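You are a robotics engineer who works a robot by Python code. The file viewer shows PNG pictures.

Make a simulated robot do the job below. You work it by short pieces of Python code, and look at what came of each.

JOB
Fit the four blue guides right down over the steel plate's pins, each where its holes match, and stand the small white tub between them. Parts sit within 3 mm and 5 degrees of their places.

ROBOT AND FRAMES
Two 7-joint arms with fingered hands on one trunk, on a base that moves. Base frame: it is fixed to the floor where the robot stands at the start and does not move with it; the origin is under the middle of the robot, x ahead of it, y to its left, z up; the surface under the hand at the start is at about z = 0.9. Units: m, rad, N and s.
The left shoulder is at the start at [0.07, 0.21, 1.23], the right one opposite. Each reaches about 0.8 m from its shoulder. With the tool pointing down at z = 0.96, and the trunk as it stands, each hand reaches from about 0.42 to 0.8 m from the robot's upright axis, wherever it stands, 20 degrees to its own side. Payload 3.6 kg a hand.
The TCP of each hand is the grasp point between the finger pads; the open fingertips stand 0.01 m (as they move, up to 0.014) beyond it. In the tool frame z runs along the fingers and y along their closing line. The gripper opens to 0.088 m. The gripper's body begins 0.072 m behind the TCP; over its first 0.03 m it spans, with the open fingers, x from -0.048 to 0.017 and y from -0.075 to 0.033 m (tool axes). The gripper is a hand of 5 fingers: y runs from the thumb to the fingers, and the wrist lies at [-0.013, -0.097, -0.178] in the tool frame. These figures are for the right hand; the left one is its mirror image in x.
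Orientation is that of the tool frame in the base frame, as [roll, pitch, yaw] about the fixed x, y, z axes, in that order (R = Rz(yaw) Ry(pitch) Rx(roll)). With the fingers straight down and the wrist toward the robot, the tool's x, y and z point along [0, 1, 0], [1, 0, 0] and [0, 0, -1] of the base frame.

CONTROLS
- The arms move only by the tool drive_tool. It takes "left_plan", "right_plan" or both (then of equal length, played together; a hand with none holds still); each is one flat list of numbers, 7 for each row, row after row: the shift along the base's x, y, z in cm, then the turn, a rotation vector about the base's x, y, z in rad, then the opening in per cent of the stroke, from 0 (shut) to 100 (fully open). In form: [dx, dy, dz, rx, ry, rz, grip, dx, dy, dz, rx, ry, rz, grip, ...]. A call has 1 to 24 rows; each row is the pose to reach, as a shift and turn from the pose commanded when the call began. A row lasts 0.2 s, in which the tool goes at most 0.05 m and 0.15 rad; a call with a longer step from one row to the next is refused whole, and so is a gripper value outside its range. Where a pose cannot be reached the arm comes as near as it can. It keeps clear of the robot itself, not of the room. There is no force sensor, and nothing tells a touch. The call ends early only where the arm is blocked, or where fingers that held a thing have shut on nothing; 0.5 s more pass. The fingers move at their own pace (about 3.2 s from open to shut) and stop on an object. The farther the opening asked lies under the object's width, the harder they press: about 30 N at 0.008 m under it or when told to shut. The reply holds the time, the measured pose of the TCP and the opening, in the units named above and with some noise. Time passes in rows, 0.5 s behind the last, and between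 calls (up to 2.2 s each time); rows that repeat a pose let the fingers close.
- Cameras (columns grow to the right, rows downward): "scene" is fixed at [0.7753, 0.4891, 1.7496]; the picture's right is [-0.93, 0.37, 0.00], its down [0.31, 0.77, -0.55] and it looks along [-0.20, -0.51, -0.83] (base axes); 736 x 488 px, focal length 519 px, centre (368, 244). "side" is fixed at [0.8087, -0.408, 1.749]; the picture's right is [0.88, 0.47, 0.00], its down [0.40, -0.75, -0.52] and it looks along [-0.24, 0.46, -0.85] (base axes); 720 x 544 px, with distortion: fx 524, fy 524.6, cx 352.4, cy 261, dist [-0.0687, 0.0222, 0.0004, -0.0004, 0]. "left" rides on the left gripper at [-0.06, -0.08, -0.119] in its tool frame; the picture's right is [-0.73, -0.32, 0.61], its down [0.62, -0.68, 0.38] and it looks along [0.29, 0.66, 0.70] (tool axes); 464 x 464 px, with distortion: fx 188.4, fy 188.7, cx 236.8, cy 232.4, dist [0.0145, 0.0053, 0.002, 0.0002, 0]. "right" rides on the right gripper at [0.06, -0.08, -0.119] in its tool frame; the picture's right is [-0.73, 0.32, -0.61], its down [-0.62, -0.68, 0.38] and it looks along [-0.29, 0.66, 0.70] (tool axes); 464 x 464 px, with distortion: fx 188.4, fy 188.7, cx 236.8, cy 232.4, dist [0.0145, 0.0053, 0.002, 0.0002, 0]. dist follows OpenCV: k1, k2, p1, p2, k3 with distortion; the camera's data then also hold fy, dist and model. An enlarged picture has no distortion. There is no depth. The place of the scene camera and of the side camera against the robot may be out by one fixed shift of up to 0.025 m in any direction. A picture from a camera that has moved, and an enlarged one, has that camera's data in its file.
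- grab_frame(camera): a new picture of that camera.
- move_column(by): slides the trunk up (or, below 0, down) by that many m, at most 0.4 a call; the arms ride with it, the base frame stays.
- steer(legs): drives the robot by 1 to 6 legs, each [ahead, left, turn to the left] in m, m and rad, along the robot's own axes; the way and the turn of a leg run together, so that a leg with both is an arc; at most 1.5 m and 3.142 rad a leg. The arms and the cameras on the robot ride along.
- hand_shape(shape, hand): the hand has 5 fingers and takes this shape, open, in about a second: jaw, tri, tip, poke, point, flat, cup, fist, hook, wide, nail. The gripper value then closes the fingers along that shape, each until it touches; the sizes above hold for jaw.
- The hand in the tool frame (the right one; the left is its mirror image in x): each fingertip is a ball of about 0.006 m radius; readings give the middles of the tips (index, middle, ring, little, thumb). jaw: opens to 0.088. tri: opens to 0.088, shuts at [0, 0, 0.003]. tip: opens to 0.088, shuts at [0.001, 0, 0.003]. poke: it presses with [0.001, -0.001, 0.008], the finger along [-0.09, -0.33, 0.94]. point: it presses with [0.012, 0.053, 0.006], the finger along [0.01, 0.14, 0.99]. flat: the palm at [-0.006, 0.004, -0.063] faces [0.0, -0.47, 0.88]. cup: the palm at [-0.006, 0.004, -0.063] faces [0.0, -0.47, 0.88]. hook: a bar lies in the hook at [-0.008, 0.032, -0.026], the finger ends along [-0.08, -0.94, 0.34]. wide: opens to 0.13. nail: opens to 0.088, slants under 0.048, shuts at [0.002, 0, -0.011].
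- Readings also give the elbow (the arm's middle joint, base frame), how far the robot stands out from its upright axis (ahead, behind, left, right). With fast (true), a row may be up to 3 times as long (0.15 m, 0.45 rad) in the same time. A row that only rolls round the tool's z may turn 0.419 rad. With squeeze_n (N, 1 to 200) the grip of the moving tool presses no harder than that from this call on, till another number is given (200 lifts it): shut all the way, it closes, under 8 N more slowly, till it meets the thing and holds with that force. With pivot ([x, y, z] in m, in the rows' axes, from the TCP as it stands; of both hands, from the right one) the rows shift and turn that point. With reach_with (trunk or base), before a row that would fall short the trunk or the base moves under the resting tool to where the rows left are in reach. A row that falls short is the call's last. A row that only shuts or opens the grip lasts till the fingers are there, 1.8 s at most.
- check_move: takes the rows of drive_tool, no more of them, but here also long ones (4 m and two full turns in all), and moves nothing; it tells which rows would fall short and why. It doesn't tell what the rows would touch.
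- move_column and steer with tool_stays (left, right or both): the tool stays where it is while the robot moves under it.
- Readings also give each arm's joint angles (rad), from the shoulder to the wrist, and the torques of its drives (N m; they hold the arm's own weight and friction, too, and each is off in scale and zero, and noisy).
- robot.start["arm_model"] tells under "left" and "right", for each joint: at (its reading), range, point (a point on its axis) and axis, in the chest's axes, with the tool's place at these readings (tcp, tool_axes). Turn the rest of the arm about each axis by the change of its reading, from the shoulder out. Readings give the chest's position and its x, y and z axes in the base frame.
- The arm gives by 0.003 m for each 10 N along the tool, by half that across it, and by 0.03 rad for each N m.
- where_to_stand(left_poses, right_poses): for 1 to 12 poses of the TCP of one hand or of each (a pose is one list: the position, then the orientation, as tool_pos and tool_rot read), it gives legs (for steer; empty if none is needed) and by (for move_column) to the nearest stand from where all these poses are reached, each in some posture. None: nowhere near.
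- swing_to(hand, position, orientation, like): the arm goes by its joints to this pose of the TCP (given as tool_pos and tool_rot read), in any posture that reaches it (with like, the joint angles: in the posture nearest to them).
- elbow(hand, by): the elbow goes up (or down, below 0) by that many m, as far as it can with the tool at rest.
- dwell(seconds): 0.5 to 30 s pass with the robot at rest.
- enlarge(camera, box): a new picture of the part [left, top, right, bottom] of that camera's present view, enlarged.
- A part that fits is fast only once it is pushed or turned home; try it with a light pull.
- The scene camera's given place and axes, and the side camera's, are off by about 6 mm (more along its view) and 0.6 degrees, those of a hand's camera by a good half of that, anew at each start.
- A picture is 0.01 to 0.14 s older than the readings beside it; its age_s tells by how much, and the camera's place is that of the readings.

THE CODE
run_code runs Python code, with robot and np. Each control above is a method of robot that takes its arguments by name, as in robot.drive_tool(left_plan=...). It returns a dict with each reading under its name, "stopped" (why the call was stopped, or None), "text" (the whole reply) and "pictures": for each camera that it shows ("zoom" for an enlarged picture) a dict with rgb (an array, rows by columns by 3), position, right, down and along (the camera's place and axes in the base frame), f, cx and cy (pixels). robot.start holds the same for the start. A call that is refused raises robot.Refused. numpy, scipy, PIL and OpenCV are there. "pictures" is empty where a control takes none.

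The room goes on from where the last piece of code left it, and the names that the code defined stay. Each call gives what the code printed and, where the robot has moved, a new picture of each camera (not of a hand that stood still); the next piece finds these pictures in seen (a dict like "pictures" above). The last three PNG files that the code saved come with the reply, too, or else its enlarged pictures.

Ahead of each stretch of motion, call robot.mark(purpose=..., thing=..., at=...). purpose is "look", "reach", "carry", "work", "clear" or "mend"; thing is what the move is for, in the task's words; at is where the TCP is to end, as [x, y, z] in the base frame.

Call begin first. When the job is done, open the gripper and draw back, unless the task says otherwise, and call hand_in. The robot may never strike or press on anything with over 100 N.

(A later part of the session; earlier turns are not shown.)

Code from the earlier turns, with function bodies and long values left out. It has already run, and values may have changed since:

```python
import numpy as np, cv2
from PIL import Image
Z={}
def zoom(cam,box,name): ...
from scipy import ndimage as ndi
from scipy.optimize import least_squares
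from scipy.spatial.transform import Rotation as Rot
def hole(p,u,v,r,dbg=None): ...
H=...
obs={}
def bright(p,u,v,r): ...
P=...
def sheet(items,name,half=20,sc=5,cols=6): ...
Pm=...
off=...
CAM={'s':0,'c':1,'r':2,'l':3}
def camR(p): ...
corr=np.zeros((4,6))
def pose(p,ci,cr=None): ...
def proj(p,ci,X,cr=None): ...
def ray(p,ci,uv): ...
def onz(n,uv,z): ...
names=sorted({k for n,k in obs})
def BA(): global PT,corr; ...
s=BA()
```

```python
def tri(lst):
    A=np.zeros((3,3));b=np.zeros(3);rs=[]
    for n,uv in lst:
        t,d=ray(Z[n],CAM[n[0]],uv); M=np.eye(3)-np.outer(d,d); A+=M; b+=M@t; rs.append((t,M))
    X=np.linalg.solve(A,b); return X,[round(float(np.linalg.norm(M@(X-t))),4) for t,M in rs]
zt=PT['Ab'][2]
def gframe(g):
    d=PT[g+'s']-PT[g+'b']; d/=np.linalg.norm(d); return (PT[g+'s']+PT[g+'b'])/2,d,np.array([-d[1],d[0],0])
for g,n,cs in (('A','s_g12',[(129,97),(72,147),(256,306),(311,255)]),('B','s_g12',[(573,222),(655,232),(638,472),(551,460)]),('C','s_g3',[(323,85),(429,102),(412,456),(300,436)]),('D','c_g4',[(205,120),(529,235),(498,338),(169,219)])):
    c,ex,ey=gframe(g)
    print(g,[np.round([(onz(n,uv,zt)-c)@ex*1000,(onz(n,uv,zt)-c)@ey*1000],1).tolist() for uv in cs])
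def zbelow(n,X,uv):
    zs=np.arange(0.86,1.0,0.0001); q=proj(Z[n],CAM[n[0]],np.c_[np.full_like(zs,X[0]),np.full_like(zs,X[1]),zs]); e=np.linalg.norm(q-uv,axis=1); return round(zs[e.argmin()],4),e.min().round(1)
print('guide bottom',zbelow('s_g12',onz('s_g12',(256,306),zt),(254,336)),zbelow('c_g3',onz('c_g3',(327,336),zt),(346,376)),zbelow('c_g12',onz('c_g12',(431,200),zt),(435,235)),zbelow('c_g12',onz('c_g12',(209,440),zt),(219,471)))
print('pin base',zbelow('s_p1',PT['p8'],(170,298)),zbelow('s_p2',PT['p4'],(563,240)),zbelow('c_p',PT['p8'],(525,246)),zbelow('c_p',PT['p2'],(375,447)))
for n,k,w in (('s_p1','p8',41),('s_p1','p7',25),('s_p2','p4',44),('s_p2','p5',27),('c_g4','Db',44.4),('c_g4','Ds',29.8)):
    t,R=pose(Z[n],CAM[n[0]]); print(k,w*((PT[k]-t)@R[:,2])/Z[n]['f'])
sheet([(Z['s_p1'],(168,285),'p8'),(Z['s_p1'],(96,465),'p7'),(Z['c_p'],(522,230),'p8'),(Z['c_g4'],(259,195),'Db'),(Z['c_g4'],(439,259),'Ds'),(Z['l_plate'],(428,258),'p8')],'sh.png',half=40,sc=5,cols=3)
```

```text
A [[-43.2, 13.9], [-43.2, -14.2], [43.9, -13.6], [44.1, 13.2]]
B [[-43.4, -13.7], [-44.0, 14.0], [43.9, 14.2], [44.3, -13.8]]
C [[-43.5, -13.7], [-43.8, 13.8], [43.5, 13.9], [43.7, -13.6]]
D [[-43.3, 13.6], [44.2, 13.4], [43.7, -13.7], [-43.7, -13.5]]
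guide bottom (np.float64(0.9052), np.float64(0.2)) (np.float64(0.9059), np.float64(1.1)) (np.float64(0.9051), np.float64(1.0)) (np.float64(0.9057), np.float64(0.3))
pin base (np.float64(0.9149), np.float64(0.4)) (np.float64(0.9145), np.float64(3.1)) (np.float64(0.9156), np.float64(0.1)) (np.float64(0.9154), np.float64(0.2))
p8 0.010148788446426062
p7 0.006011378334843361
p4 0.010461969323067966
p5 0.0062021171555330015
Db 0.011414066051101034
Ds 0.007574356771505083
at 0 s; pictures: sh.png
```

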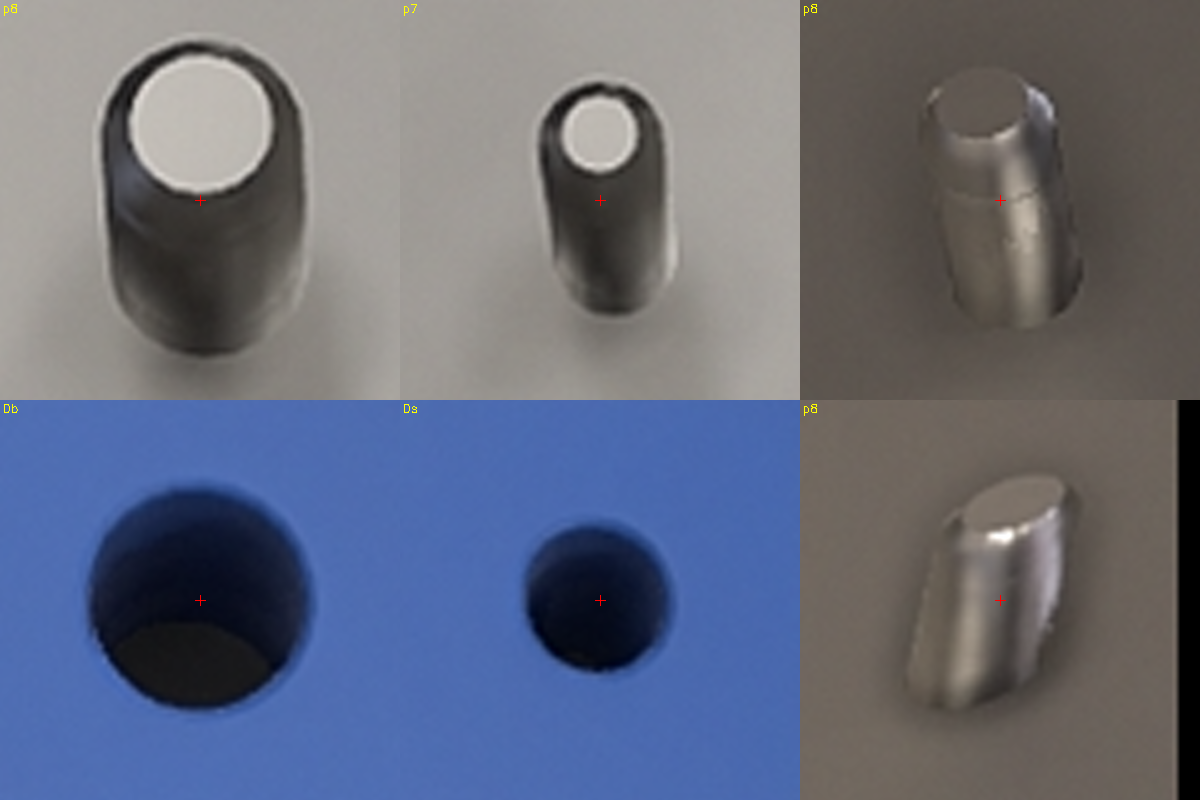

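```python
def tubmask(n):
    im=Z[n]['rgb'].astype(float); g=im[...,0]
    return g
def rrect(cx,cy,yaw,L,W,r,z,N=12):
    pts=[]
    for i,(sx,sy) in enumerate(((1,1),(-1,1),(-1,-1),(1,-1))):
        for a in np.linspace(i*np.pi/2,(i+1)*np.pi/2,N):
            pts.append((sx*(L/2-r)+r*np.cos(a),sy*(W/2-r)+r*np.sin(a)))
    pts=np.array(pts); c,s=np.cos(yaw),np.sin(yaw)
    return np.c_[cx+pts@[c,-s],cy+pts@[s,c],np.full(len(pts),z)]
def sd_rrect(X,cx,cy,yaw,L,W,r):
    c,s=np.cos(yaw),np.sin(yaw); d=X[:,:2]-[cx,cy]; q=np.abs(np.c_[d@[c,s],d@[-s,c]])-[L/2-r,W/2-r]
    return np.linalg.norm(np.maximum(q,0),axis=1)+np.minimum(q.max(1),0)-r
def resamp(P3,n):
    P3=np.vstack([P3,P3[:1]]); s=np.r_[0,np.cumsum(np.linalg.norm(np.diff(P3,axis=0),axis=1))]; t=np.linspace(0,s[-1],n,endpoint=False)
    return np.c_[[np.interp(t,s,P3[:,i]) for i in range(3)]].T
rimpts={'c_tub':[(204,125),(220,260),(238,395),(290,440),(380,421),(470,399),(506,358),(481,220),(453,90),(405,48),(320,62),(238,78)],
's_tub':[(350,185),(430,222),(500,258),(515,290),(440,391),(375,473),(335,488),(260,448),(185,405),(175,372),(245,285),(320,198)],
'l_tub':[(297,43),(210,94),(130,149),(118,178),(135,243),(160,265),(260,215),(350,166),(362,135),(338,88)]}
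def r_(x):
    return np.concatenate([sd_rrect(np.array([onz(n,uv,x[6]) for uv in l]),*x[:6]) for n,l in rimpts.items()])
s=least_squares(r_,[0.71,0.15,1.2,0.14,0.09,0.02,0.96]); print(s.x.round(4),np.degrees(s.x[2]),(s.fun*1000).round(1)); TUB=s.x.copy()
def draw(n,polys,name=None,p=None,ci=None):
    p=Z[n] if p is None else p; ci=CAM[n[0]] if ci is None else ci
    im=p['rgb'].copy()
    for P3,col in polys:
        q=proj(p,ci,P3); cv2.polylines(im,[np.round(q*16).astype(np.int32)],True,col,1,cv2.LINE_AA,4)
    Image.fromarray(im).save((name or n+'_o')+'.png'); return im
for n in rimpts:
    draw(n,[(rrect(*TUB),(255,0,0)),(rrect(*TUB[:3],TUB[3]-.016,TUB[4]-.016,.014,0.905),(0,255,0))])
```

```text
[0.6994 0.1567 1.3891 0.148  0.0981 0.0201 0.9594] 79.58927739481528 [-0.4  0.4  0.4 -0.1 -1.  -2.2 -0.1  0.5  0.1 -0.2 -0.2 -0.4  0.6  0.1
  2.3  0.9  0.   0.4 -0.2 -0.8  1.3 -0.8 -1.1 -0.2 -0.1 -0.5 -1.2  0.2
  0.6 -1.1  0.5  1.9  0.3  0.2]
at 0 s; pictures: c_tub_o.png, s_tub_o.png, l_tub_o.png
```

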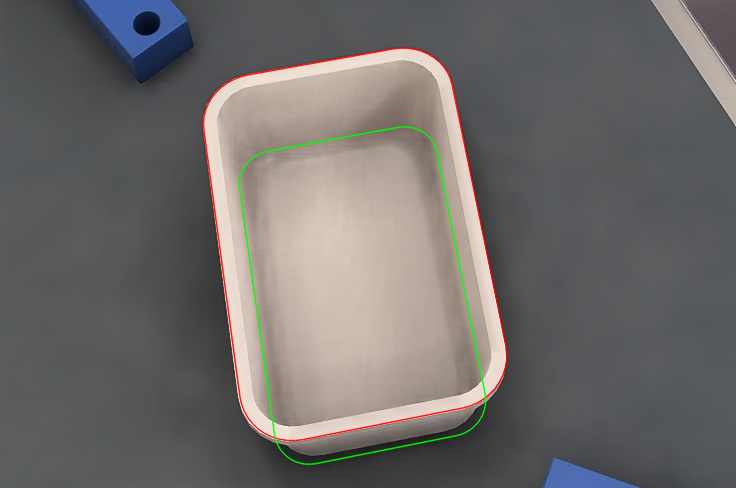

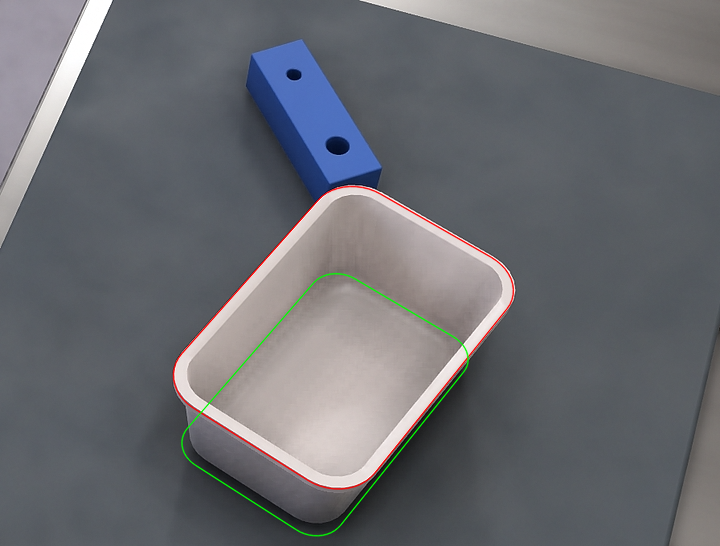

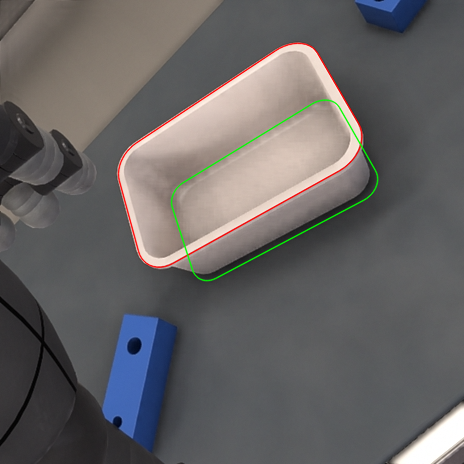

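```python
S0=robot.start['pictures']
for nm,k in (('side','s_full'),('scene','c_full'),('right','r_full'),('left','l_full')): Z[k]=S0[nm]
print('table edge',[onz('s_full',uv,0.902).round(3) for uv in [(223,515),(290,368),(409,109)]],[onz('c_full',uv,0.902).round(3) for uv in [(293,120),(541,487)]])
print('right table',[onz('c_full',uv,0.9).round(3) for uv in [(232,131),(560,13)]],[onz('s_full',uv,0.9).round(3) for uv in [(0,433),(222,543)]])
print('base corner',tri([('s_full',(196,391)),('c_full',(463,283))]))
for z in (0.25,0.3,0.35):
    print(z,[onz('c_full',uv,z).round(3) for uv in [(455,295),(470,340),(490,390),(520,395),(610,360)]],[onz('s_full',uv,z).round(3) for uv in [(112,335),(190,391),(225,380),(265,320)]])
print('back wall',[onz('s_full',uv,0.902).round(3) for uv in [(665,175),(638,540)]])
zoom('scene',[420,230,640,430],'c_base')
zoom('right',[0,220,240,464],'r_cab')
zoom('left',[230,200,464,464],'l_cab')
```

```text
table edge [array([ 0.594, -0.433,  0.902]), array([ 0.562, -0.193,  0.902]), array([0.478, 0.464, 0.902])] [array([ 0.59 , -0.422,  0.902]), array([0.48 , 0.459, 0.902])]
right table [array([ 0.73 , -0.441,  0.9  ]), array([-0.222, -0.555,  0.9  ])] [array([ 0.206, -0.51 ,  0.9  ]), array([ 0.613, -0.465,  0.9  ])]
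base corner (array([ 0.14548386, -0.20595809,  0.19678973]), [0.0026, 0.0026])
0.25 [array([ 0.209, -0.153,  0.25 ]), array([0.237, 0.004, 0.25 ]), array([0.257, 0.163, 0.25 ]), array([0.184, 0.208, 0.25 ]), array([-0.122,  0.217,  0.25 ])] [array([-0.17 , -0.195,  0.25 ]), array([ 0.155, -0.222,  0.25 ]), array([ 0.227, -0.145,  0.25 ]), array([0.225, 0.075, 0.25 ])]
0.3 [array([ 0.228, -0.131,  0.3  ]), array([0.255, 0.02 , 0.3  ]), array([0.274, 0.174, 0.3  ]), array([0.203, 0.218, 0.3  ]), array([-0.092,  0.226,  0.3  ])] [array([-0.137, -0.203,  0.3  ]), array([ 0.177, -0.228,  0.3  ]), array([ 0.246, -0.154,  0.3  ]), array([0.245, 0.058, 0.3  ])]
0.35 [array([ 0.246, -0.11 ,  0.35 ]), array([0.273, 0.036, 0.35 ]), array([0.291, 0.185, 0.35 ]), array([0.223, 0.227, 0.35 ]), array([-0.062,  0.235,  0.35 ])] [array([-0.105, -0.21 ,  0.35 ]), array([ 0.199, -0.234,  0.35 ]), array([ 0.265, -0.163,  0.35 ]), array([0.264, 0.042, 0.35 ])]
back wall [array([1.045, 0.544, 0.902]), array([ 1.144, -0.183,  0.902])]
c_base (488, 736, 3) {'position': array([0.7753, 0.4891, 1.7496]), 'right': array([-0.9301,  0.3672,  0.    ]), 'down': array([ 0.3058,  0.7746, -0.5536]), 'along': array([-0.2033, -0.5149, -0.8328]), 'f': 1267.2, 'cx': -27.3, 'cy': 34.2, 'age_s': 0.047}
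r_cab (464, 464, 3) {'position': array([ 0.4536, -0.1343,  1.3191]), 'right': array([ 0.323 , -0.7264,  0.6067]), 'down': array([-0.6824, -0.623 , -0.3824]), 'along': array([ 0.6558, -0.2905, -0.6969]), 'f': 371.4, 'cx': 453.4, 'cy': 24.6, 'age_s': 0.02}
l_cab (464, 464, 3) {'position': array([0.4333, 0.1104, 1.2845]), 'right': array([-0.322 , -0.7261, -0.6076]), 'down': array([-0.682 ,  0.623 , -0.3831]), 'along': array([ 0.6566,  0.291 , -0.6958]), 'f': 342.5, 'cx': 45.7, 'cy': 58.7, 'age_s': 0.035}
at 0 s; pictures: c_base.png, r_cab.png, l_cab.png
```

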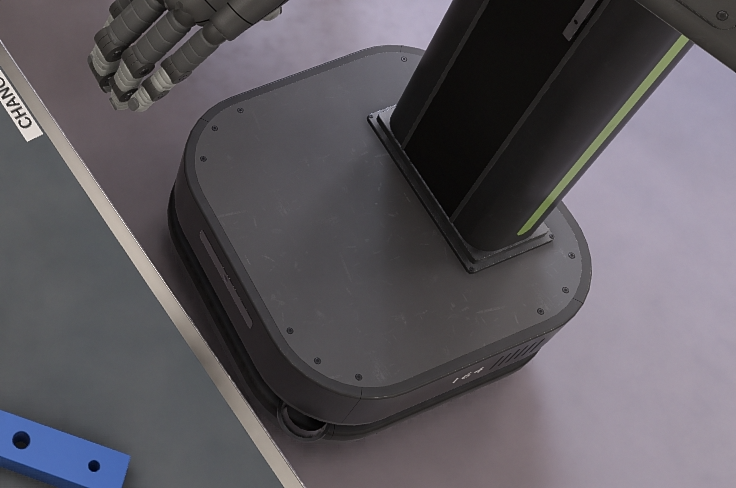

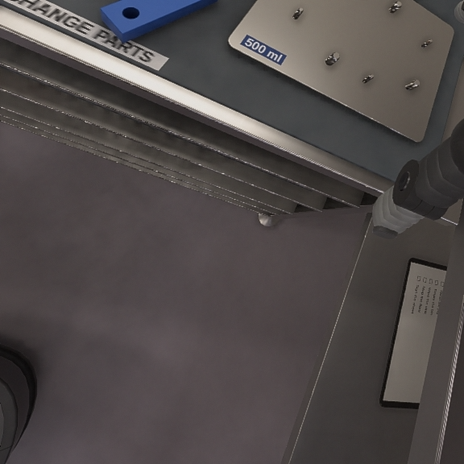

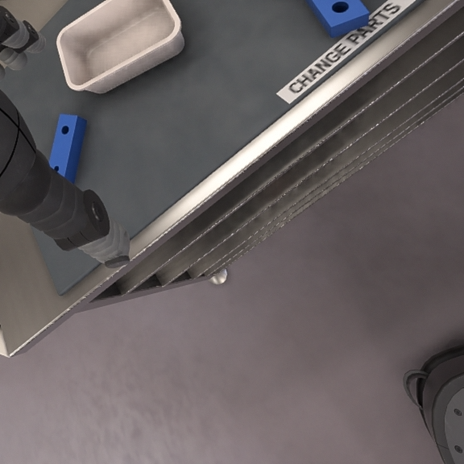

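```python
AM=robot.start['arm_model']
def rv(a,t):
    K=np.array([[0,-a[2],a[1]],[a[2],0,-a[0]],[-a[1],a[0],0]]); return np.eye(3)+np.sin(t)*K+(1-np.cos(t))*K@K
MOD={}
for h in AM:
    m=AM[h]; ax=np.array(m['axis']); ax/=np.linalg.norm(ax,axis=1)[:,None]
    U,_,Vt=np.linalg.svd(np.array(m['tool_axes']).T)
    MOD[h]=(np.array(m['at']),np.array(m['range']),np.array(m['point']),ax,np.array(m['tcp']),U@Vt)
def fk(h,q):
    at,rg,pt,ax,tcp,R0=MOD[h]; R=np.eye(3); t=np.zeros(3); P=[];A=[]
    for i in range(7):
        P.append(R@pt[i]+t); A.append(R@ax[i])
        Ri=rv(ax[i],q[i]-at[i]); t=t+R@(pt[i]-Ri@pt[i]); R=R@Ri
    return R@tcp+t,R@R0,np.array(P),np.array(A)
def Rtool(phi,tx=0,ty=0):
    f=np.radians(phi); y=np.array([np.cos(f),np.sin(f),0]); z=np.array([0,0,-1.]); R=np.c_[np.cross(y,z),y,z]
    return R@rv([0,1,0],np.radians(ty))@rv([1,0,0],np.radians(tx))
def logR(R): return Rot.from_matrix(R).as_rotvec()
def ik(h,p,R,q0,its=60,mg=0.03):
    rg=MOD[h][1]; lo,hi=rg[:,0]+mg,rg[:,1]-mg; q=np.clip(q0,lo,hi)
    for it in range(its):
        x,Rq,P,A=fk(h,q); e=np.r_[p-x,0.25*logR(R@Rq.T)]
        if np.linalg.norm(e)<2e-4: break
        J=np.vstack([np.cross(A,x-P).T,0.25*A.T]); free=np.ones(7,bool)
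        for k in range(3):
            Jf=J*free; dq=Jf.T@np.linalg.solve(Jf@Jf.T+2e-4*np.eye(6),e)
            bad=((q<=lo+1e-9)&(dq<0))|((q>=hi-1e-9)&(dq>0))
            if not bad.any(): break
            free&=~bad
        dq*=min(1,0.4/max(np.abs(dq).max(),1e-9)); q=np.clip(q+dq,lo,hi)
    return q,np.linalg.norm(e)
def tochest(st,p,R):
    Rb=rv([0,0,1],st[2]); c=np.array([st[0],st[1],st[3]])+Rb@[0.006,0,0]
    return Rb.T@(np.array(p)-c),Rb.T@R
def sweep(h,st,p,tx=0,ty=0):
    sg=1 if h=='right' else -1
    best=None
    for f0 in (30,0,60):
        q0,e=ik(h,*tochest(st,p,Rtool(sg*f0,tx,ty)),MOD[h][0],120)
        if e<1e-3: break
    else: return None
    out=[]
    for d in (-1,1):
        q=q0;f=sg*f0
        while abs(f)<330:
            q2,e=ik(h,*tochest(st,p,Rtool(f+4*d,tx,ty)),q,30)
            if e>1e-3: break
            q=q2;f+=4*d
        out.append(f)
    return out
LOC={g:np.r_[gframe(g)[0][:2],0.92] for g in 'ABCD'}
PAIR={'A':('p2','p1'),'B':('p6','p5'),'C':('p4','p3'),'D':('p8','p7')}
for g,(a,b) in PAIR.items(): LOC[g+'t']=np.r_[(PT[a]+PT[b])[:2]/2,0.93]
import time;t0=time.time()
for st in ([0.21,0.0,0.127,1.23],[0.21,0.0,0.127,1.13],[0.21,0.0,0.127,1.33],[0.23,-0.17,0.127,1.23],[0.2,0.1,0.127,1.23]):
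    for h in ('right','left'):
        print(st,h,{k:sweep(h,st,p) for k,p in LOC.items()})
print(time.time()-t0)
```

```text
[0.21, 0.0, 0.127, 1.23] right {'A': [-46, 258], 'B': [-82, 146], 'C': [-86, 94], 'D': [14, 122], 'At': [-102, 174], 'Bt': [-86, 134], 'Ct': [-94, 134], 'Dt': [-54, 186]}
[0.21, 0.0, 0.127, 1.23] left {'A': [-190, 54], 'B': [-122, 58], 'C': None, 'D': [-166, 106], 'At': [-126, 22], 'Bt': None, 'Ct': None, 'Dt': [-110, -10]}
[0.21, 0.0, 0.127, 1.13] right {'A': [-98, 234], 'B': [-74, 142], 'C': [-78, 94], 'D': [14, 130], 'At': [-86, 154], 'Bt': [-50, 118], 'Ct': [-74, 122], 'Dt': [-42, 150]}
[0.21, 0.0, 0.127, 1.13] left {'A': [-170, 62], 'B': [-122, 58], 'C': None, 'D': [-134, 90], 'At': [-126, 22], 'Bt': None, 'Ct': [-66, -26], 'Dt': [-114, -10]}
[0.21, 0.0, 0.127, 1.33] right {'A': [-42, 262], 'B': [-86, 142], 'C': [-86, 74], 'D': [22, 106], 'At': [-94, 190], 'Bt': [-130, 146], 'Ct': [-114, 130], 'Dt': [-74, 230]}
[0.21, 0.0, 0.127, 1.33] left {'A': [-186, 46], 'B': [-102, 54], 'C': None, 'D': [-202, 102], 'At': [-110, 22], 'Bt': None, 'Ct': None, 'Dt': [-94, -18]}
[0.23, -0.17, 0.127, 1.23] right {'A': [-26, 194], 'B': [-38, 134], 'C': [-70, 102], 'D': None, 'At': [-86, 170], 'Bt': [-102, 170], 'Ct': [-82, 146], 'Dt': [-74, 238]}
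[0.23, -0.17, 0.127, 1.23] left {'A': [-246, 62], 'B': [-130, 98], 'C': [-66, 34], 'D': [-110, 94], 'At': [-154, 94], 'Bt': [-126, 26], 'Ct': [-122, 54], 'Dt': [-166, 50]}
[0.2, 0.1, 0.127, 1.23] right {'A': [-50, 258], 'B': [-94, 146], 'C': [-94, 74], 'D': [-18, 162], 'At': [-94, 154], 'Bt': [-90, 110], 'Ct': [-98, 114], 'Dt': [-50, 146]}
[0.2, 0.1, 0.127, 1.23] left {'A': [-158, 10], 'B': [-98, 22], 'C': None, 'D': [-190, 98], 'At': [-72, -32], 'Bt': None, 'Ct': None, 'Dt': None}
4.283754110336304
at 0 s; pictures: none, as the robot has not moved
```

```python
LOC['T']=np.r_[TUB[:2],0.95]; LOC['Tt']=np.r_[(LOC['At']+LOC['Bt']+LOC['Ct']+LOC['Dt'])[:2]/4,0.96]
PHI={'A':73.3,'At':-82.7,'B':18.6,'Bt':97.4,'C':18.1,'Ct':187.3,'D':48.6,'Dt':187.3,'T':-10.4,'Tt':7.3}
# base outline from the pictures
for z in (0.03,0.06,0.1):
    print(z,[onz('c_base',uv,z)[:2].round(3).tolist() for uv in [(167,215),(185,275),(275,415),(305,440),(360,438),(520,362)]],[onz('l_cab',uv,z)[:2].round(3).tolist() for uv in [(406,385),(430,358),(418,415)]])
n_=np.array([np.cos(0.1285),np.sin(0.1285)]); dE=n_@[0.562,-0.193]
def gap(st):
    o=rrect(st[0],st[1],st[2],0.534,0.50,0.10,0); 
    m=np.array([np.sin(0.115),-np.cos(0.115)])
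    return round(dE-(o[:,:2]@n_).max(),3), round(m@[0.206,-0.51]-(o[:,:2]@m).max(),3)
draw('c_base',[(rrect(0,0,0,0.534,0.50,0.10,z),(255,0,0)) for z in (0.05,0.2)])
for hd in (20,35,50,65,80,97):
  for y in (-0.15,-0.05):
    st=[0.2,y,np.radians(hd),1.33]; st[0]+=(gap(st)[0]-0.025)/n_[0]
    print(np.round(st,3),gap(st),{k:sweep('right',st,LOC[k]) for k in ('A','At','Bt','C','Ct','D','Dt','T','Tt')})
```

```text
0.03 [[0.195, -0.174], [0.214, -0.079], [0.193, 0.147], [0.173, 0.191], [0.103, 0.216], [-0.157, 0.208]] [[0.187, 0.204], [0.212, 0.131], [0.144, 0.222]]
0.06 [[0.205, -0.162], [0.224, -0.069], [0.203, 0.153], [0.183, 0.196], [0.115, 0.221], [-0.141, 0.213]] [[0.193, 0.202], [0.217, 0.13], [0.151, 0.22]]
0.1 [[0.219, -0.147], [0.236, -0.056], [0.217, 0.161], [0.197, 0.203], [0.13, 0.227], [-0.12, 0.219]] [[0.201, 0.199], [0.225, 0.13], [0.161, 0.216]]
[ 0.233 -0.15   0.349  1.33 ] (np.float64(0.025), np.float64(0.07)) {'A': [-34, 330], 'At': [-62, 238], 'Bt': [-70, 234], 'C': [-90, 114], 'Ct': [-98, 178], 'D': None, 'Dt': [-10, 278], 'T': [-10, 126], 'Tt': [-62, 242]}
[ 0.22  -0.05   0.349  1.33 ] (np.float64(0.025), np.float64(0.171)) {'A': [-18, 290], 'At': [-62, 242], 'Bt': [-94, 210], 'C': [-102, 106], 'Ct': [-106, 174], 'D': [10, 122], 'Dt': [-22, 262], 'T': [-50, 158], 'Tt': [-74, 230]}
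[ 0.211 -0.15   0.611  1.33 ] (np.float64(0.025), np.float64(0.046)) {'A': [-18, 290], 'At': [-50, 254], 'Bt': [-46, 238], 'C': [-102, 126], 'Ct': [-82, 218], 'D': [26, 102], 'Dt': [-2, 286], 'T': [-42, 150], 'Tt': [-22, 254]}
[ 0.198 -0.05   0.611  1.33 ] (np.float64(0.025), np.float64(0.147)) {'A': [18, 310], 'At': [-58, 250], 'Bt': [-74, 246], 'C': [-114, 114], 'Ct': [-98, 202], 'D': [-26, 146], 'Dt': [-26, 154], 'T': [-66, 178], 'Tt': [-34, 210]}
[ 0.204 -0.15   0.873  1.33 ] (np.float64(0.025), np.float64(0.034)) {'A': [26, 318], 'At': [-14, 270], 'Bt': [-46, 218], 'C': [-118, 138], 'Ct': [-74, 130], 'D': [-14, 134], 'Dt': [-6, 258], 'T': [-54, 178], 'Tt': [-14, 330]}
[ 0.191 -0.05   0.873  1.33 ] (np.float64(0.025), np.float64(0.135)) {'A': [18, 290], 'At': [-26, 254], 'Bt': [-102, 322], 'C': [-126, 54], 'Ct': [-66, 218], 'D': [-50, 98], 'Dt': [18, 322], 'T': [-66, 210], 'Tt': [-18, 330]}
[ 0.212 -0.15   1.134  1.33 ] (np.float64(0.025), np.float64(0.036)) {'A': [-10, 158], 'At': [-10, 254], 'Bt': [-78, 322], 'C': [-22, 154], 'Ct': [-6, 214], 'D': [-38, 170], 'Dt': [-12, 188], 'T': [-62, 210], 'Tt': [-10, 330]}
[ 0.2   -0.05   1.134  1.33 ] (np.float64(0.025), np.float64(0.137)) {'A': [22, 278], 'At': [10, 330], 'Bt': [-26, 314], 'C': [-54, 106], 'Ct': [-102, 330], 'D': [-58, 106], 'Dt': [-12, 308], 'T': [-38, 266], 'Tt': [-86, 322]}
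[ 0.236 -0.15   1.396  1.33 ] (np.float64(0.025), np.float64(0.051)) {'A': [44, 296], 'At': [-24, 204], 'Bt': None, 'C': [-162, 330], 'Ct': [-78, 330], 'D': [-58, 110], 'Dt': None, 'T': [-6, 274], 'Tt': [-54, 66]}
[ 0.223 -0.05   1.396  1.33 ] (np.float64(0.025), np.float64(0.152)) {'A': None, 'At': None, 'Bt': None, 'C': [-126, 110], 'Ct': [-112, 0], 'D': [-22, 286], 'Dt': None, 'T': [10, 254], 'Tt': None}
[ 0.278 -0.15   1.693  1.33 ] (np.float64(0.025), np.float64(0.081)) {'A': None, 'At': None, 'Bt': None, 'C': None, 'Ct': None, 'D': [-22, 282], 'Dt': None, 'T': [22, 246], 'Tt': None}
[ 0.266 -0.05   1.693  1.33 ] (np.float64(0.025), np.float64(0.182)) {'A': None, 'At': None, 'Bt': None, 'C': None, 'Ct': None, 'D': [30, 326], 'Dt': None, 'T': [14, 330], 'Tt': None}
at 0 s; pictures: c_base_o.png
```

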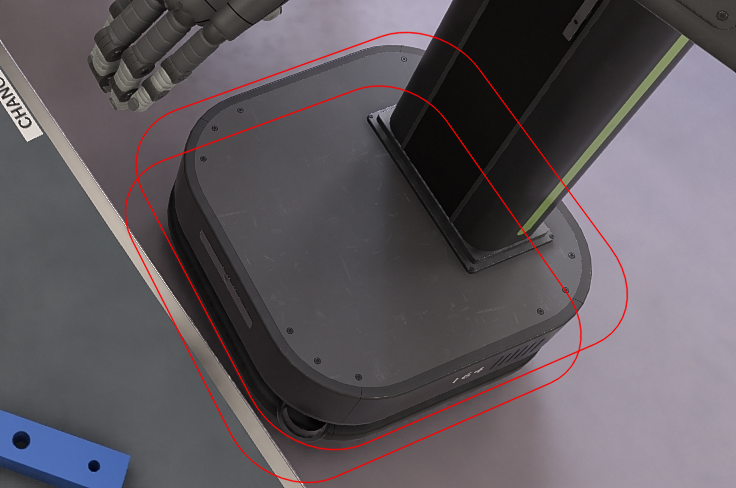

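```python
def gap(st):
    o=rrect(st[0],st[1],st[2],0.46,0.46,0.10,0)
    m=np.array([np.sin(0.115),-np.cos(0.115)])
    return float(round(dE-(o[:,:2]@n_).max(),3)), float(round(m@[0.206,-0.51]-(o[:,:2]@m).max(),3))
draw('c_base',[(rrect(0,0,0,0.46,0.46,0.10,z),(255,0,0)) for z in (0.05,0.2)])
def eul(r): return Rot.from_euler('xyz',r).as_matrix()
p0=np.array(robot.start['right_tool_pos']); R0=eul(robot.start['right_tool_rot'])
def emu(st,way):
    Rb=rv([0,0,1],st[2]); rows=[]
    for p,R in way:
        pp=Rb.T@(np.array(p)-[st[0],st[1],st[3]-1.2306]); RR=Rb.T@R
        rows+=list((pp-p0)*100)+list(logR(RR@R0.T))+[100]
    return robot.check_move(right_plan=[float(x) for x in rows])
def way_for(g,f0,f1,fstart=None):
    up=np.array([0,0,0.07]); w=[]
    if fstart is not None: w.append((LOC[g]+2*up,Rtool(fstart)))
    w+=[(LOC[g]+up,Rtool(f0)),(LOC[g],Rtool(f0)),(LOC[g]+up,Rtool(f0))]
    for s in (0.25,0.5,0.75,1): w.append((LOC[g]*(1-s)+LOC[g+'t']*s+up,Rtool(f0*(1-s)+f1*s)))
    w+=[(LOC[g+'t'],Rtool(f1))]
    return w
st=[0.23,-0.05,np.radians(25),1.33]; print(gap(st))
for g in 'ABCDT':
    r=emu(st,way_for(g,PHI[g],PHI[g+'t'])); print(g,r['text'])
print(r.keys())
```

```text
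(0.048, 0.19)
A right hand would fall short: row 7, 8 (row 7: joint 6, 7 at its end (1 is at the shoulder); short by 0.023 m and 0.471 rad; another posture of the arm reaches the last pose; with reach_with the robot looks for a place from which the rows are in reach)
right fingertips at the last pose, as now bent (base frame): [[0.396, -0.311, 0.828], [0.382, -0.308, 0.827], [0.369, -0.303, 0.83], [0.357, -0.298, 0.846], [0.421, -0.215, 0.828]]
B every row is in reach
right fingertips at the last pose, as now bent (base frame): [[0.366, -0.371, 0.828], [0.379, -0.374, 0.827], [0.393, -0.379, 0.83], [0.404, -0.384, 0.846], [0.341, -0.467, 0.828]]
C right hand would fall short: row 7 (row 7: joint 3, 6 at its end (1 is at the shoulder); short by 0.001 m and 0.052 rad; another posture of the arm reaches the last pose; with reach_with the robot looks for a place from which the rows are in reach)
right fingertips at the last pose, as now bent (base frame): [[0.387, -0.348, 0.828], [0.39, -0.335, 0.827], [0.394, -0.321, 0.83], [0.4, -0.31, 0.846], [0.483, -0.373, 0.828]]
D every row is in reach
right fingertips at the last pose, as now bent (base frame): [[0.278, -0.314, 0.828], [0.281, -0.3, 0.827], [0.286, -0.287, 0.83], [0.291, -0.275, 0.846], [0.374, -0.339, 0.828]]
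T every row is in reach
right fingertips at the last pose, as now bent (base frame): [[0.429, -0.351, 0.858], [0.426, -0.365, 0.857], [0.421, -0.378, 0.86], [0.416, -0.39, 0.876], [0.333, -0.326, 0.859]]
dict_keys(['stopped', 'text', 'every row is in reach', 'right fingertips at the last pose, as now bent (base frame)', 'pictures'])
at 0 s; pictures: scene, side, c_base_o.png
```

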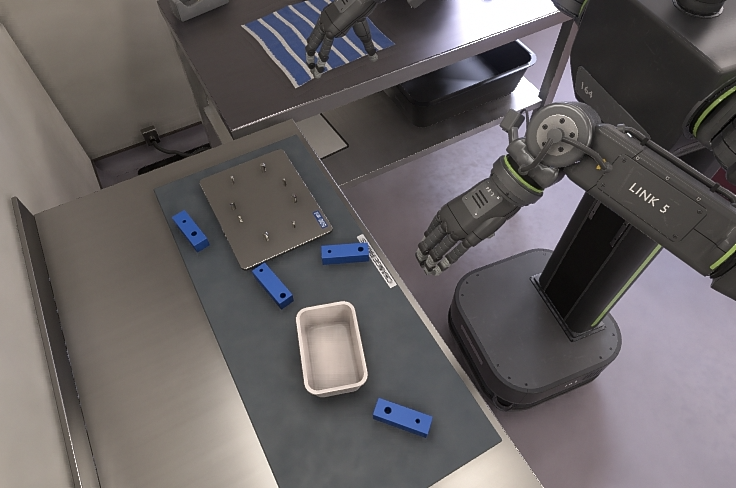

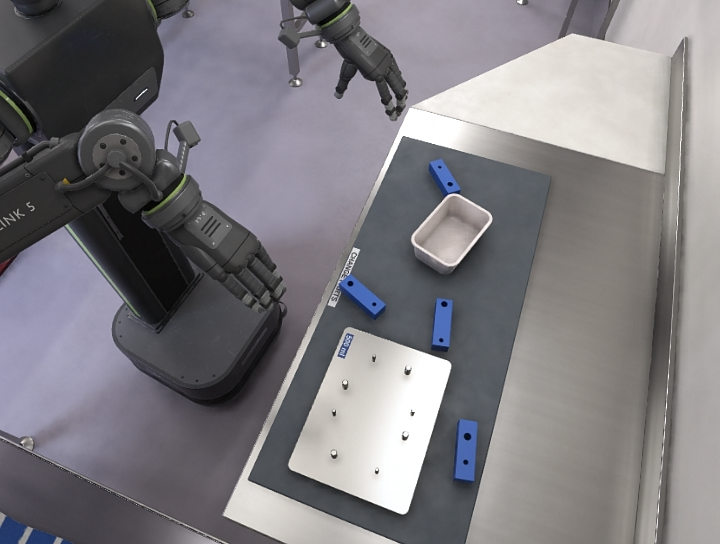

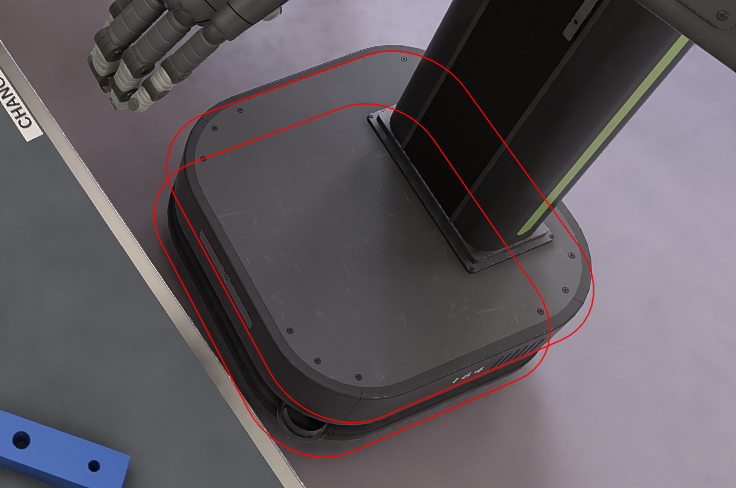

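```python
def ok(r): return r['text'].startswith('every')
t0=time.time()
for h in (1.26,1.33,1.39):
  for hd in (10,22,35):
    for y in (-0.1,0.0):
        st=[0.2,y,np.radians(hd),h]; st[0]+=(gap(st)[0]-0.035)/n_[0]
        out={g:ok(emu(st,way_for(g,PHI[g],PHI[g+'t']+d))) for g,d in (('A',-4),('C',4))}
        print(np.round(st,3),hd,out,round(time.time()-t0))
        if time.time()-t0>100: break
```

```text
[ 0.277 -0.1    0.175  1.26 ] 10 {'A': False, 'C': False} 2
[0.265 0.    0.175 1.26 ] 10 {'A': False, 'C': False} 4
[ 0.254 -0.1    0.384  1.26 ] 22 {'A': False, 'C': False} 5
[0.241 0.    0.384 1.26 ] 22 {'A': False, 'C': False} 6
[ 0.237 -0.1    0.611  1.26 ] 35 {'A': False, 'C': False} 8
[0.224 0.    0.611 1.26 ] 35 {'A': False, 'C': False} 9
[ 0.277 -0.1    0.175  1.33 ] 10 {'A': False, 'C': False} 11
[0.265 0.    0.175 1.33 ] 10 {'A': False, 'C': False} 13
[ 0.254 -0.1    0.384  1.33 ] 22 {'A': False, 'C': True} 14
[0.241 0.    0.384 1.33 ] 22 {'A': False, 'C': False} 15
[ 0.237 -0.1    0.611  1.33 ] 35 {'A': False, 'C': True} 16
[0.224 0.    0.611 1.33 ] 35 {'A': False, 'C': False} 17
[ 0.277 -0.1    0.175  1.39 ] 10 {'A': False, 'C': False} 19
[0.265 0.    0.175 1.39 ] 10 {'A': False, 'C': False} 21
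[ 0.254 -0.1    0.384  1.39 ] 22 {'A': False, 'C': True} 22
[0.241 0.    0.384 1.39 ] 22 {'A': False, 'C': True} 23
[ 0.237 -0.1    0.611  1.39 ] 35 {'A': False, 'C': True} 24
[0.224 0.    0.611 1.39 ] 35 {'A': False, 'C': True} 25
at 0 s; pictures: scene, side
```

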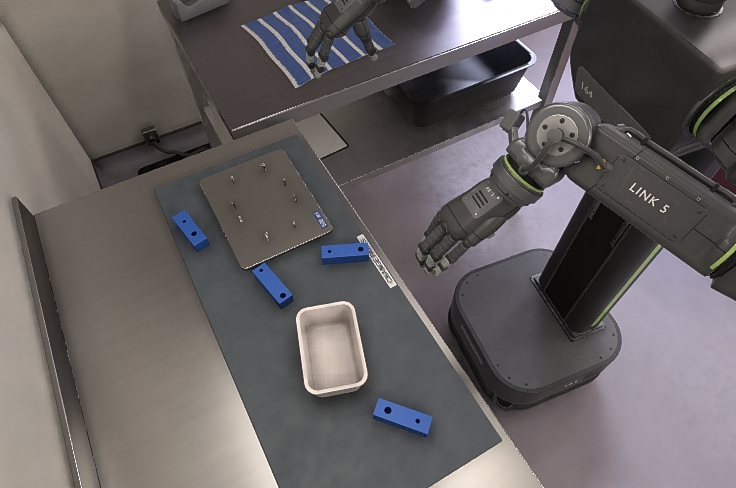

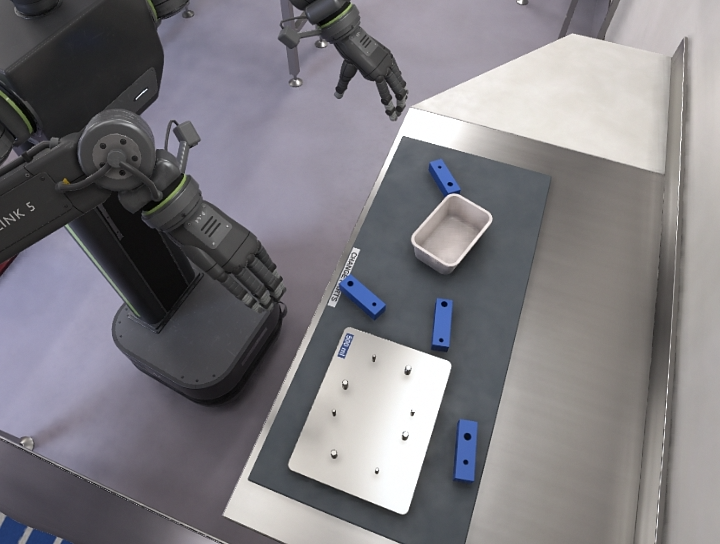

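```python
t0=time.time()
for st in ([0.254,-0.1,.384,1.39],[0.241,0,.384,1.39],[0.237,-0.1,.611,1.36],[0.224,0,.611,1.39]):
    print(st,emu(st,way_for('A',253.3,97.3,110))['text'].split('\n')[0][:150])
for h in (1.23,1.31,1.39):
  for hd in (0,15,28):
    for x in (0.08,0.15,0.21):
      o=[]
      for y in (-0.05,0.08):
        st=[x,y,np.radians(hd),h]
        r=emu(st,way_for('A',73.3,-86)); t=r['text']
        o.append('OK' if ok(r) else t[t.find('(')+1:t.find('rad')].replace('(1 is at the shoulder)',''))
      print(h,hd,x,o,round(time.time()-t0))
```

```text
[0.254, -0.1, 0.384, 1.39] right hand would fall short: row 2, 3, 4, 5, 6 (row 2: joint 6, 7 at its end (1 is at the shoulder); short by 0.028 m and 1.501 rad; another posture o
[0.241, 0, 0.384, 1.39] right hand would fall short: row 2, 3, 4, 5, 6 (row 2: joint 3, 6 at its end (1 is at the shoulder); short by 0.039 m and 2.042 rad; another posture o
[0.237, -0.1, 0.611, 1.36] right hand would fall short: row 2, 3, 4, 5 (row 2: joint 4 at its end (1 is at the shoulder); short by 0.052 m and 2.897 rad; another posture of the 
[0.224, 0, 0.611, 1.39] right hand would fall short: row 2, 3, 4, 5 (row 2: joint 4 at its end (1 is at the shoulder); short by 0.052 m and 2.897 rad; another posture of the 
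1.23 0 0.08 ['row 7: joint 3, 6 at its end ; short by 0.01 m and 0.192 ', 'OK'] 9
1.23 0 0.15 ['OK', 'OK'] 10
1.23 0 0.21 ['OK', 'OK'] 10
1.23 15 0.08 ['row 7: joint 3, 6 at its end ; short by 0.006 m and 0.122 ', 'OK'] 12
1.23 15 0.15 ['OK', 'row 7: joint 3, 6 at its end ; short by 0.014 m and 0.279 '] 12
1.23 15 0.21 ['OK', 'row 4: joint 4 at its end ; short by 0.006 m and 0.14 '] 14
1.23 28 0.08 ['row 7: joint 3, 6 at its end ; short by 0.017 m and 0.349 ', 'row 6: joint 3, 6 at its end ; short by 0.007 m and 0.157 '] 15
1.23 28 0.15 ['row 7: joint 3, 6 at its end ; short by 0.03 m and 0.611 ', 'row 6: joint 6 at its end ; short by 0.03 m and 0.628 '] 17
1.23 28 0.21 ['row 4: joint 4 at its end ; short by 0.029 m and 0.611 ', 'row 1: joint 4 at its end ; short by 0.048 m and 0.105 '] 19
1.31 0 0.08 ['row 7: joint 3, 6 at its end ; short by 0.007 m and 0.14 ', 'OK'] 20
1.31 0 0.15 ['OK', 'OK'] 21
1.31 0 0.21 ['OK', 'OK'] 21
1.31 15 0.08 ['OK', 'OK'] 22
1.31 15 0.15 ['OK', 'OK'] 23
1.31 15 0.21 ['OK', 'OK'] 23
1.31 28 0.08 ['OK', 'OK'] 24
1.31 28 0.15 ['OK', 'row 6: joint 3, 6 at its end ; short by 0.01 m and 0.209 '] 25
1.31 28 0.21 ['row 7: joint 3, 6, 7 at its end ; short by 0.016 m and 0.349 ', 'row 5: joint 4 at its end ; short by 0.031 m and 0.681 '] 27
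1.39 0 0.08 ['row 7: joint 6 at its end ; short by 0.012 m and 0.244 ', 'row 8: the arm is stretched; short by 0.041 m and 0.0 '] 29
1.39 0 0.15 ['OK', 'OK'] 29
1.39 0 0.21 ['OK', 'OK'] 30
1.39 15 0.08 ['row 8: joint 6 at its end ; short by 0.004 m and 0.0 ', 'OK'] 31
1.39 15 0.15 ['OK', 'OK'] 31
1.39 15 0.21 ['OK', 'OK'] 32
1.39 28 0.08 ['OK', 'OK'] 32
1.39 28 0.15 ['OK', 'OK'] 33
1.39 28 0.21 ['row 7: joint 6, 7 at its end ; short by 0.023 m and 0.489 ', 'row 6: joint 3, 6 at its end ; short by 0.002 m and 0.07 '] 34
at 0 s; pictures: scene, side
```

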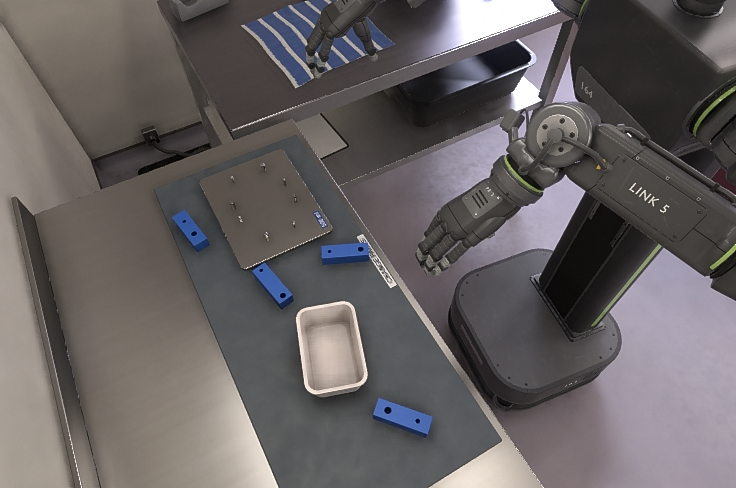

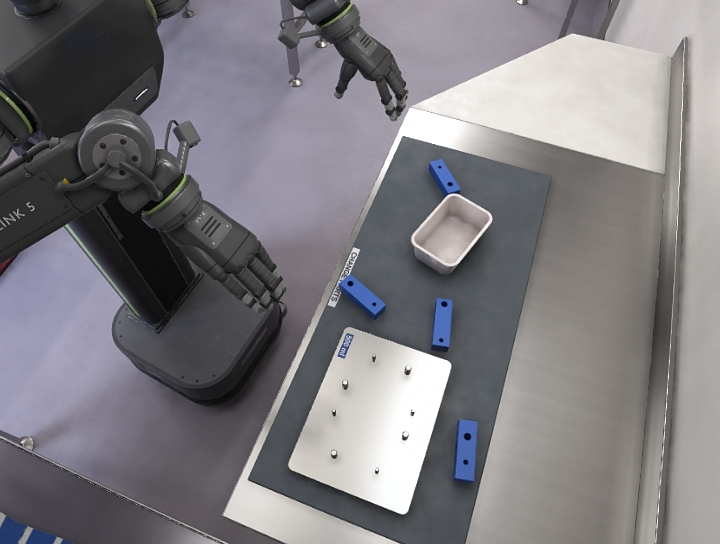

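```python
def seq(gs,up=0.06):
    w=[];U=np.array([0,0,up]); last=None
    for g in gs:
        f0,f1=PHI[g],PHI[g+'t']
        if last is not None: w.append(((last[0]+LOC[g])/2+1.5*U,Rtool((last[1]+f0)/2)))
        w+=[(LOC[g]+U,Rtool(f0)),(LOC[g],Rtool(f0)),(LOC[g]+U,Rtool(f0)),((LOC[g]+LOC[g+'t'])/2+U,Rtool((f0+f1)/2)),(LOC[g+'t']+U,Rtool(f1)),(LOC[g+'t'],Rtool(f1)),(LOC[g+'t']+U,Rtool(f1))]
        last=(LOC[g+'t'],f1)
    return w
for st in ([0.18,0.0,np.radians(8),1.36],[0.20,-0.02,np.radians(8),1.36],[0.18,0.0,np.radians(12),1.36],[0.2,0.0,np.radians(10),1.37]):
    print(np.round(st,2),gap(st),emu(st,seq('BA'))['text'].split('\n')[0][:200])
for st in ([0.235,-0.05,np.radians(30),1.36],[0.235,-0.05,np.radians(35),1.36],[0.235,-0.05,np.radians(30),1.38],[0.22,-0.05,np.radians(35),1.37]):
    print(np.round(st,2),gap(st),emu(st,seq('CDT'))['text'].split('\n')[0][:200])
```

```text
[0.18 0.   0.14 1.36] (0.123, 0.276) every row is in reach
[ 0.2  -0.02  0.14  1.36] (0.105, 0.254) every row is in reach
[0.18 0.   0.21 1.36] (0.114, 0.268) every row is in reach
[0.2  0.   0.17 1.37] (0.099, 0.27) right hand would fall short: row 4 (row 4: joint 3 at its end (1 is at the shoulder); short by 0.013 m and 0.07 rad; another posture of the arm reaches the last pose; with reach_with the robot looks f
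[ 0.24 -0.05  0.52  1.36] (0.036, 0.183) right hand would fall short: row 12 (row 12: joint 3 at its end (1 is at the shoulder); short by 0.042 m and 0.209 rad; another posture of the arm reaches the last pose; with reach_with the robot look
[ 0.24 -0.05  0.61  1.36] (0.031, 0.178) every row is in reach
[ 0.24 -0.05  0.52  1.38] (0.036, 0.183) every row is in reach
[ 0.22 -0.05  0.61  1.37] (0.046, 0.179) every row is in reach
at 0 s; pictures: scene, side
```

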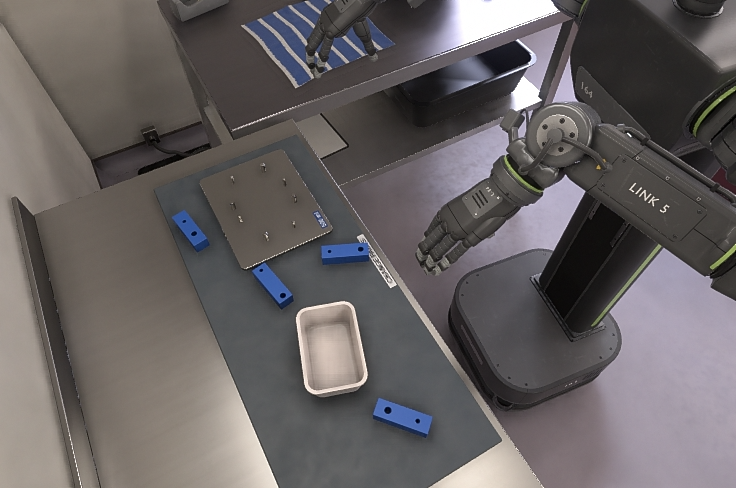

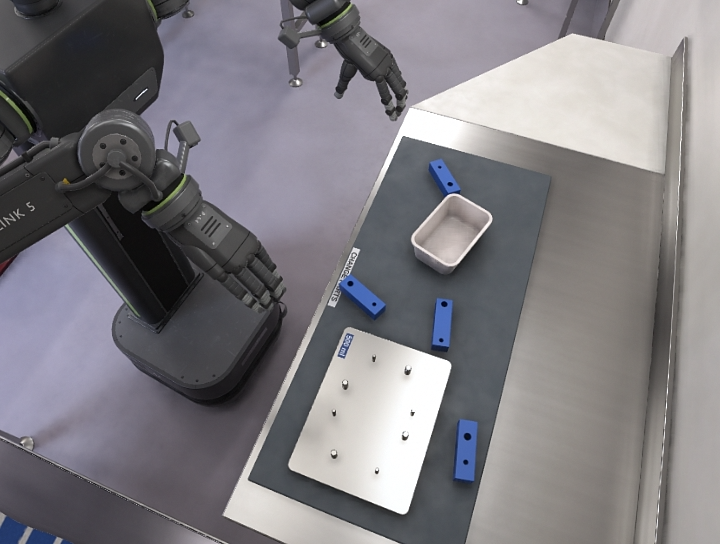

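```python
def leg(cur,tgt):
    th=tgt[2]-cur[2]; d=rv([0,0,1],-cur[2]-th/2)@np.r_[np.array(tgt[:2])-cur[:2],0]
    k=1 if abs(th)<1e-6 else (th/2)/np.sin(th/2)
    return [float(d[0]*k),float(d[1]*k),float(th)]
robot.mark(purpose='reach',thing='blue guide (68 mm hole spacing)',at=[0.755,-0.008,0.924])
r=robot.steer(legs=[leg(np.array([0,0,0.]),[0.18,0.0,0.14])]); print(r['text'])
r=robot.move_column(by=0.13,tool_stays='right'); print(r['text'])
```

```text
time: 2.1
left_tool_pos: [0.666, 0.239, 1.1654]
left_tool_rot: [-3.137, -0.001, 1.71]
left_gripper_width: 0.0879
left_shape: jaw
left_fingertips: [[-0.0051, 0.0492, 0.0021], [0.0091, 0.0505, 0.0023], [0.023, 0.0499, -0.0004], [0.0355, 0.0482, -0.0157], [-0.0008, -0.0492, 0.0006]]
left_joint angles: [1.932, 0.904, -1.616, 2.04, 1.29, -1.414, 1.162]
left_joint torques: [15.15, -1.21, 7.56, -2.03, -0.79, -0.04, 0.25]
left_elbow: [0.3853, 0.4646, 1.304]
right_tool_pos: [0.739, -0.1195, 1.2]
right_tool_rot: [-3.14, -0.001, 1.71]
right_gripper_width: 0.0877
right_shape: jaw
right_fingertips: [[0.0046, 0.0495, 0.0017], [-0.0092, 0.0499, 0.0025], [-0.0224, 0.0507, -0.0001], [-0.0361, 0.0478, -0.016], [0.0005, -0.0499, 0.0006]]
right_joint angles: [1.99, 0.916, -1.607, 1.909, 1.367, -1.414, 1.012]
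right_joint torques: [12.75, -1.37, 6.65, -2.19, -0.41, 0.4, 0.1]
right_elbow: [0.4977, -0.3933, 1.3163]
trunk travel left (down, up): [-0.766, 0.174]
robot x, y, heading: [0.1783, 0.0009, 0.146]
stands out: [0.6, 0.267, 0.496, 0.501]
chest position: [0.1851, 0.0009, 1.23]
chest axes: [[0.9902, 0.1393, -0.0042], [-0.1393, 0.9903, 0.0], [0.0042, 0.0006, 1.0]]
time: 4.9
left_tool_pos: [0.6649, 0.2388, 1.2962]
left_tool_rot: [-3.139, 0.0, 1.713]
left_gripper_width: 0.0879
left_shape: jaw
left_fingertips: [[-0.0051, 0.0492, 0.0021], [0.0091, 0.0505, 0.0023], [0.023, 0.0499, -0.0004], [0.0355, 0.0482, -0.0157], [-0.0008, -0.0492, 0.0006]]
left_joint angles: [1.927, 0.904, -1.613, 2.042, 1.285, -1.414, 1.164]
left_joint torques: [14.35, -1.79, 6.84, -2.23, -0.84, 0.03, 0.22]
left_elbow: [0.3855, 0.4656, 1.4344]
right_tool_pos: [0.7356, -0.1189, 1.1994]
right_tool_rot: [-3.141, -0.001, 1.71]
right_gripper_width: 0.0877
right_shape: jaw
right_fingertips: [[0.0046, 0.0495, 0.0017], [-0.0092, 0.0499, 0.0025], [-0.0224, 0.0507, -0.0001], [-0.0361, 0.0478, -0.016], [0.0005, -0.0499, 0.0006]]
right_joint angles: [1.77, 0.967, -1.749, 2.035, 1.072, -1.216, 1.183]
right_joint torques: [12.58, -0.38, 6.91, -1.16, -0.48, 0.32, 0.1]
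right_elbow: [0.5072, -0.4053, 1.3916]
trunk travel left (down, up): [-0.896, 0.044]
robot x, y, heading: [0.1782, 0.0009, 0.146]
stands out: [0.598, 0.267, 0.496, 0.514]
chest position: [0.1835, 0.0001, 1.3618]
chest axes: [[0.9903, 0.1392, -0.0029], [-0.1392, 0.9903, 0.0], [0.0029, 0.0004, 1.0]]
at 5 s; pictures: scene, right, left, side
```

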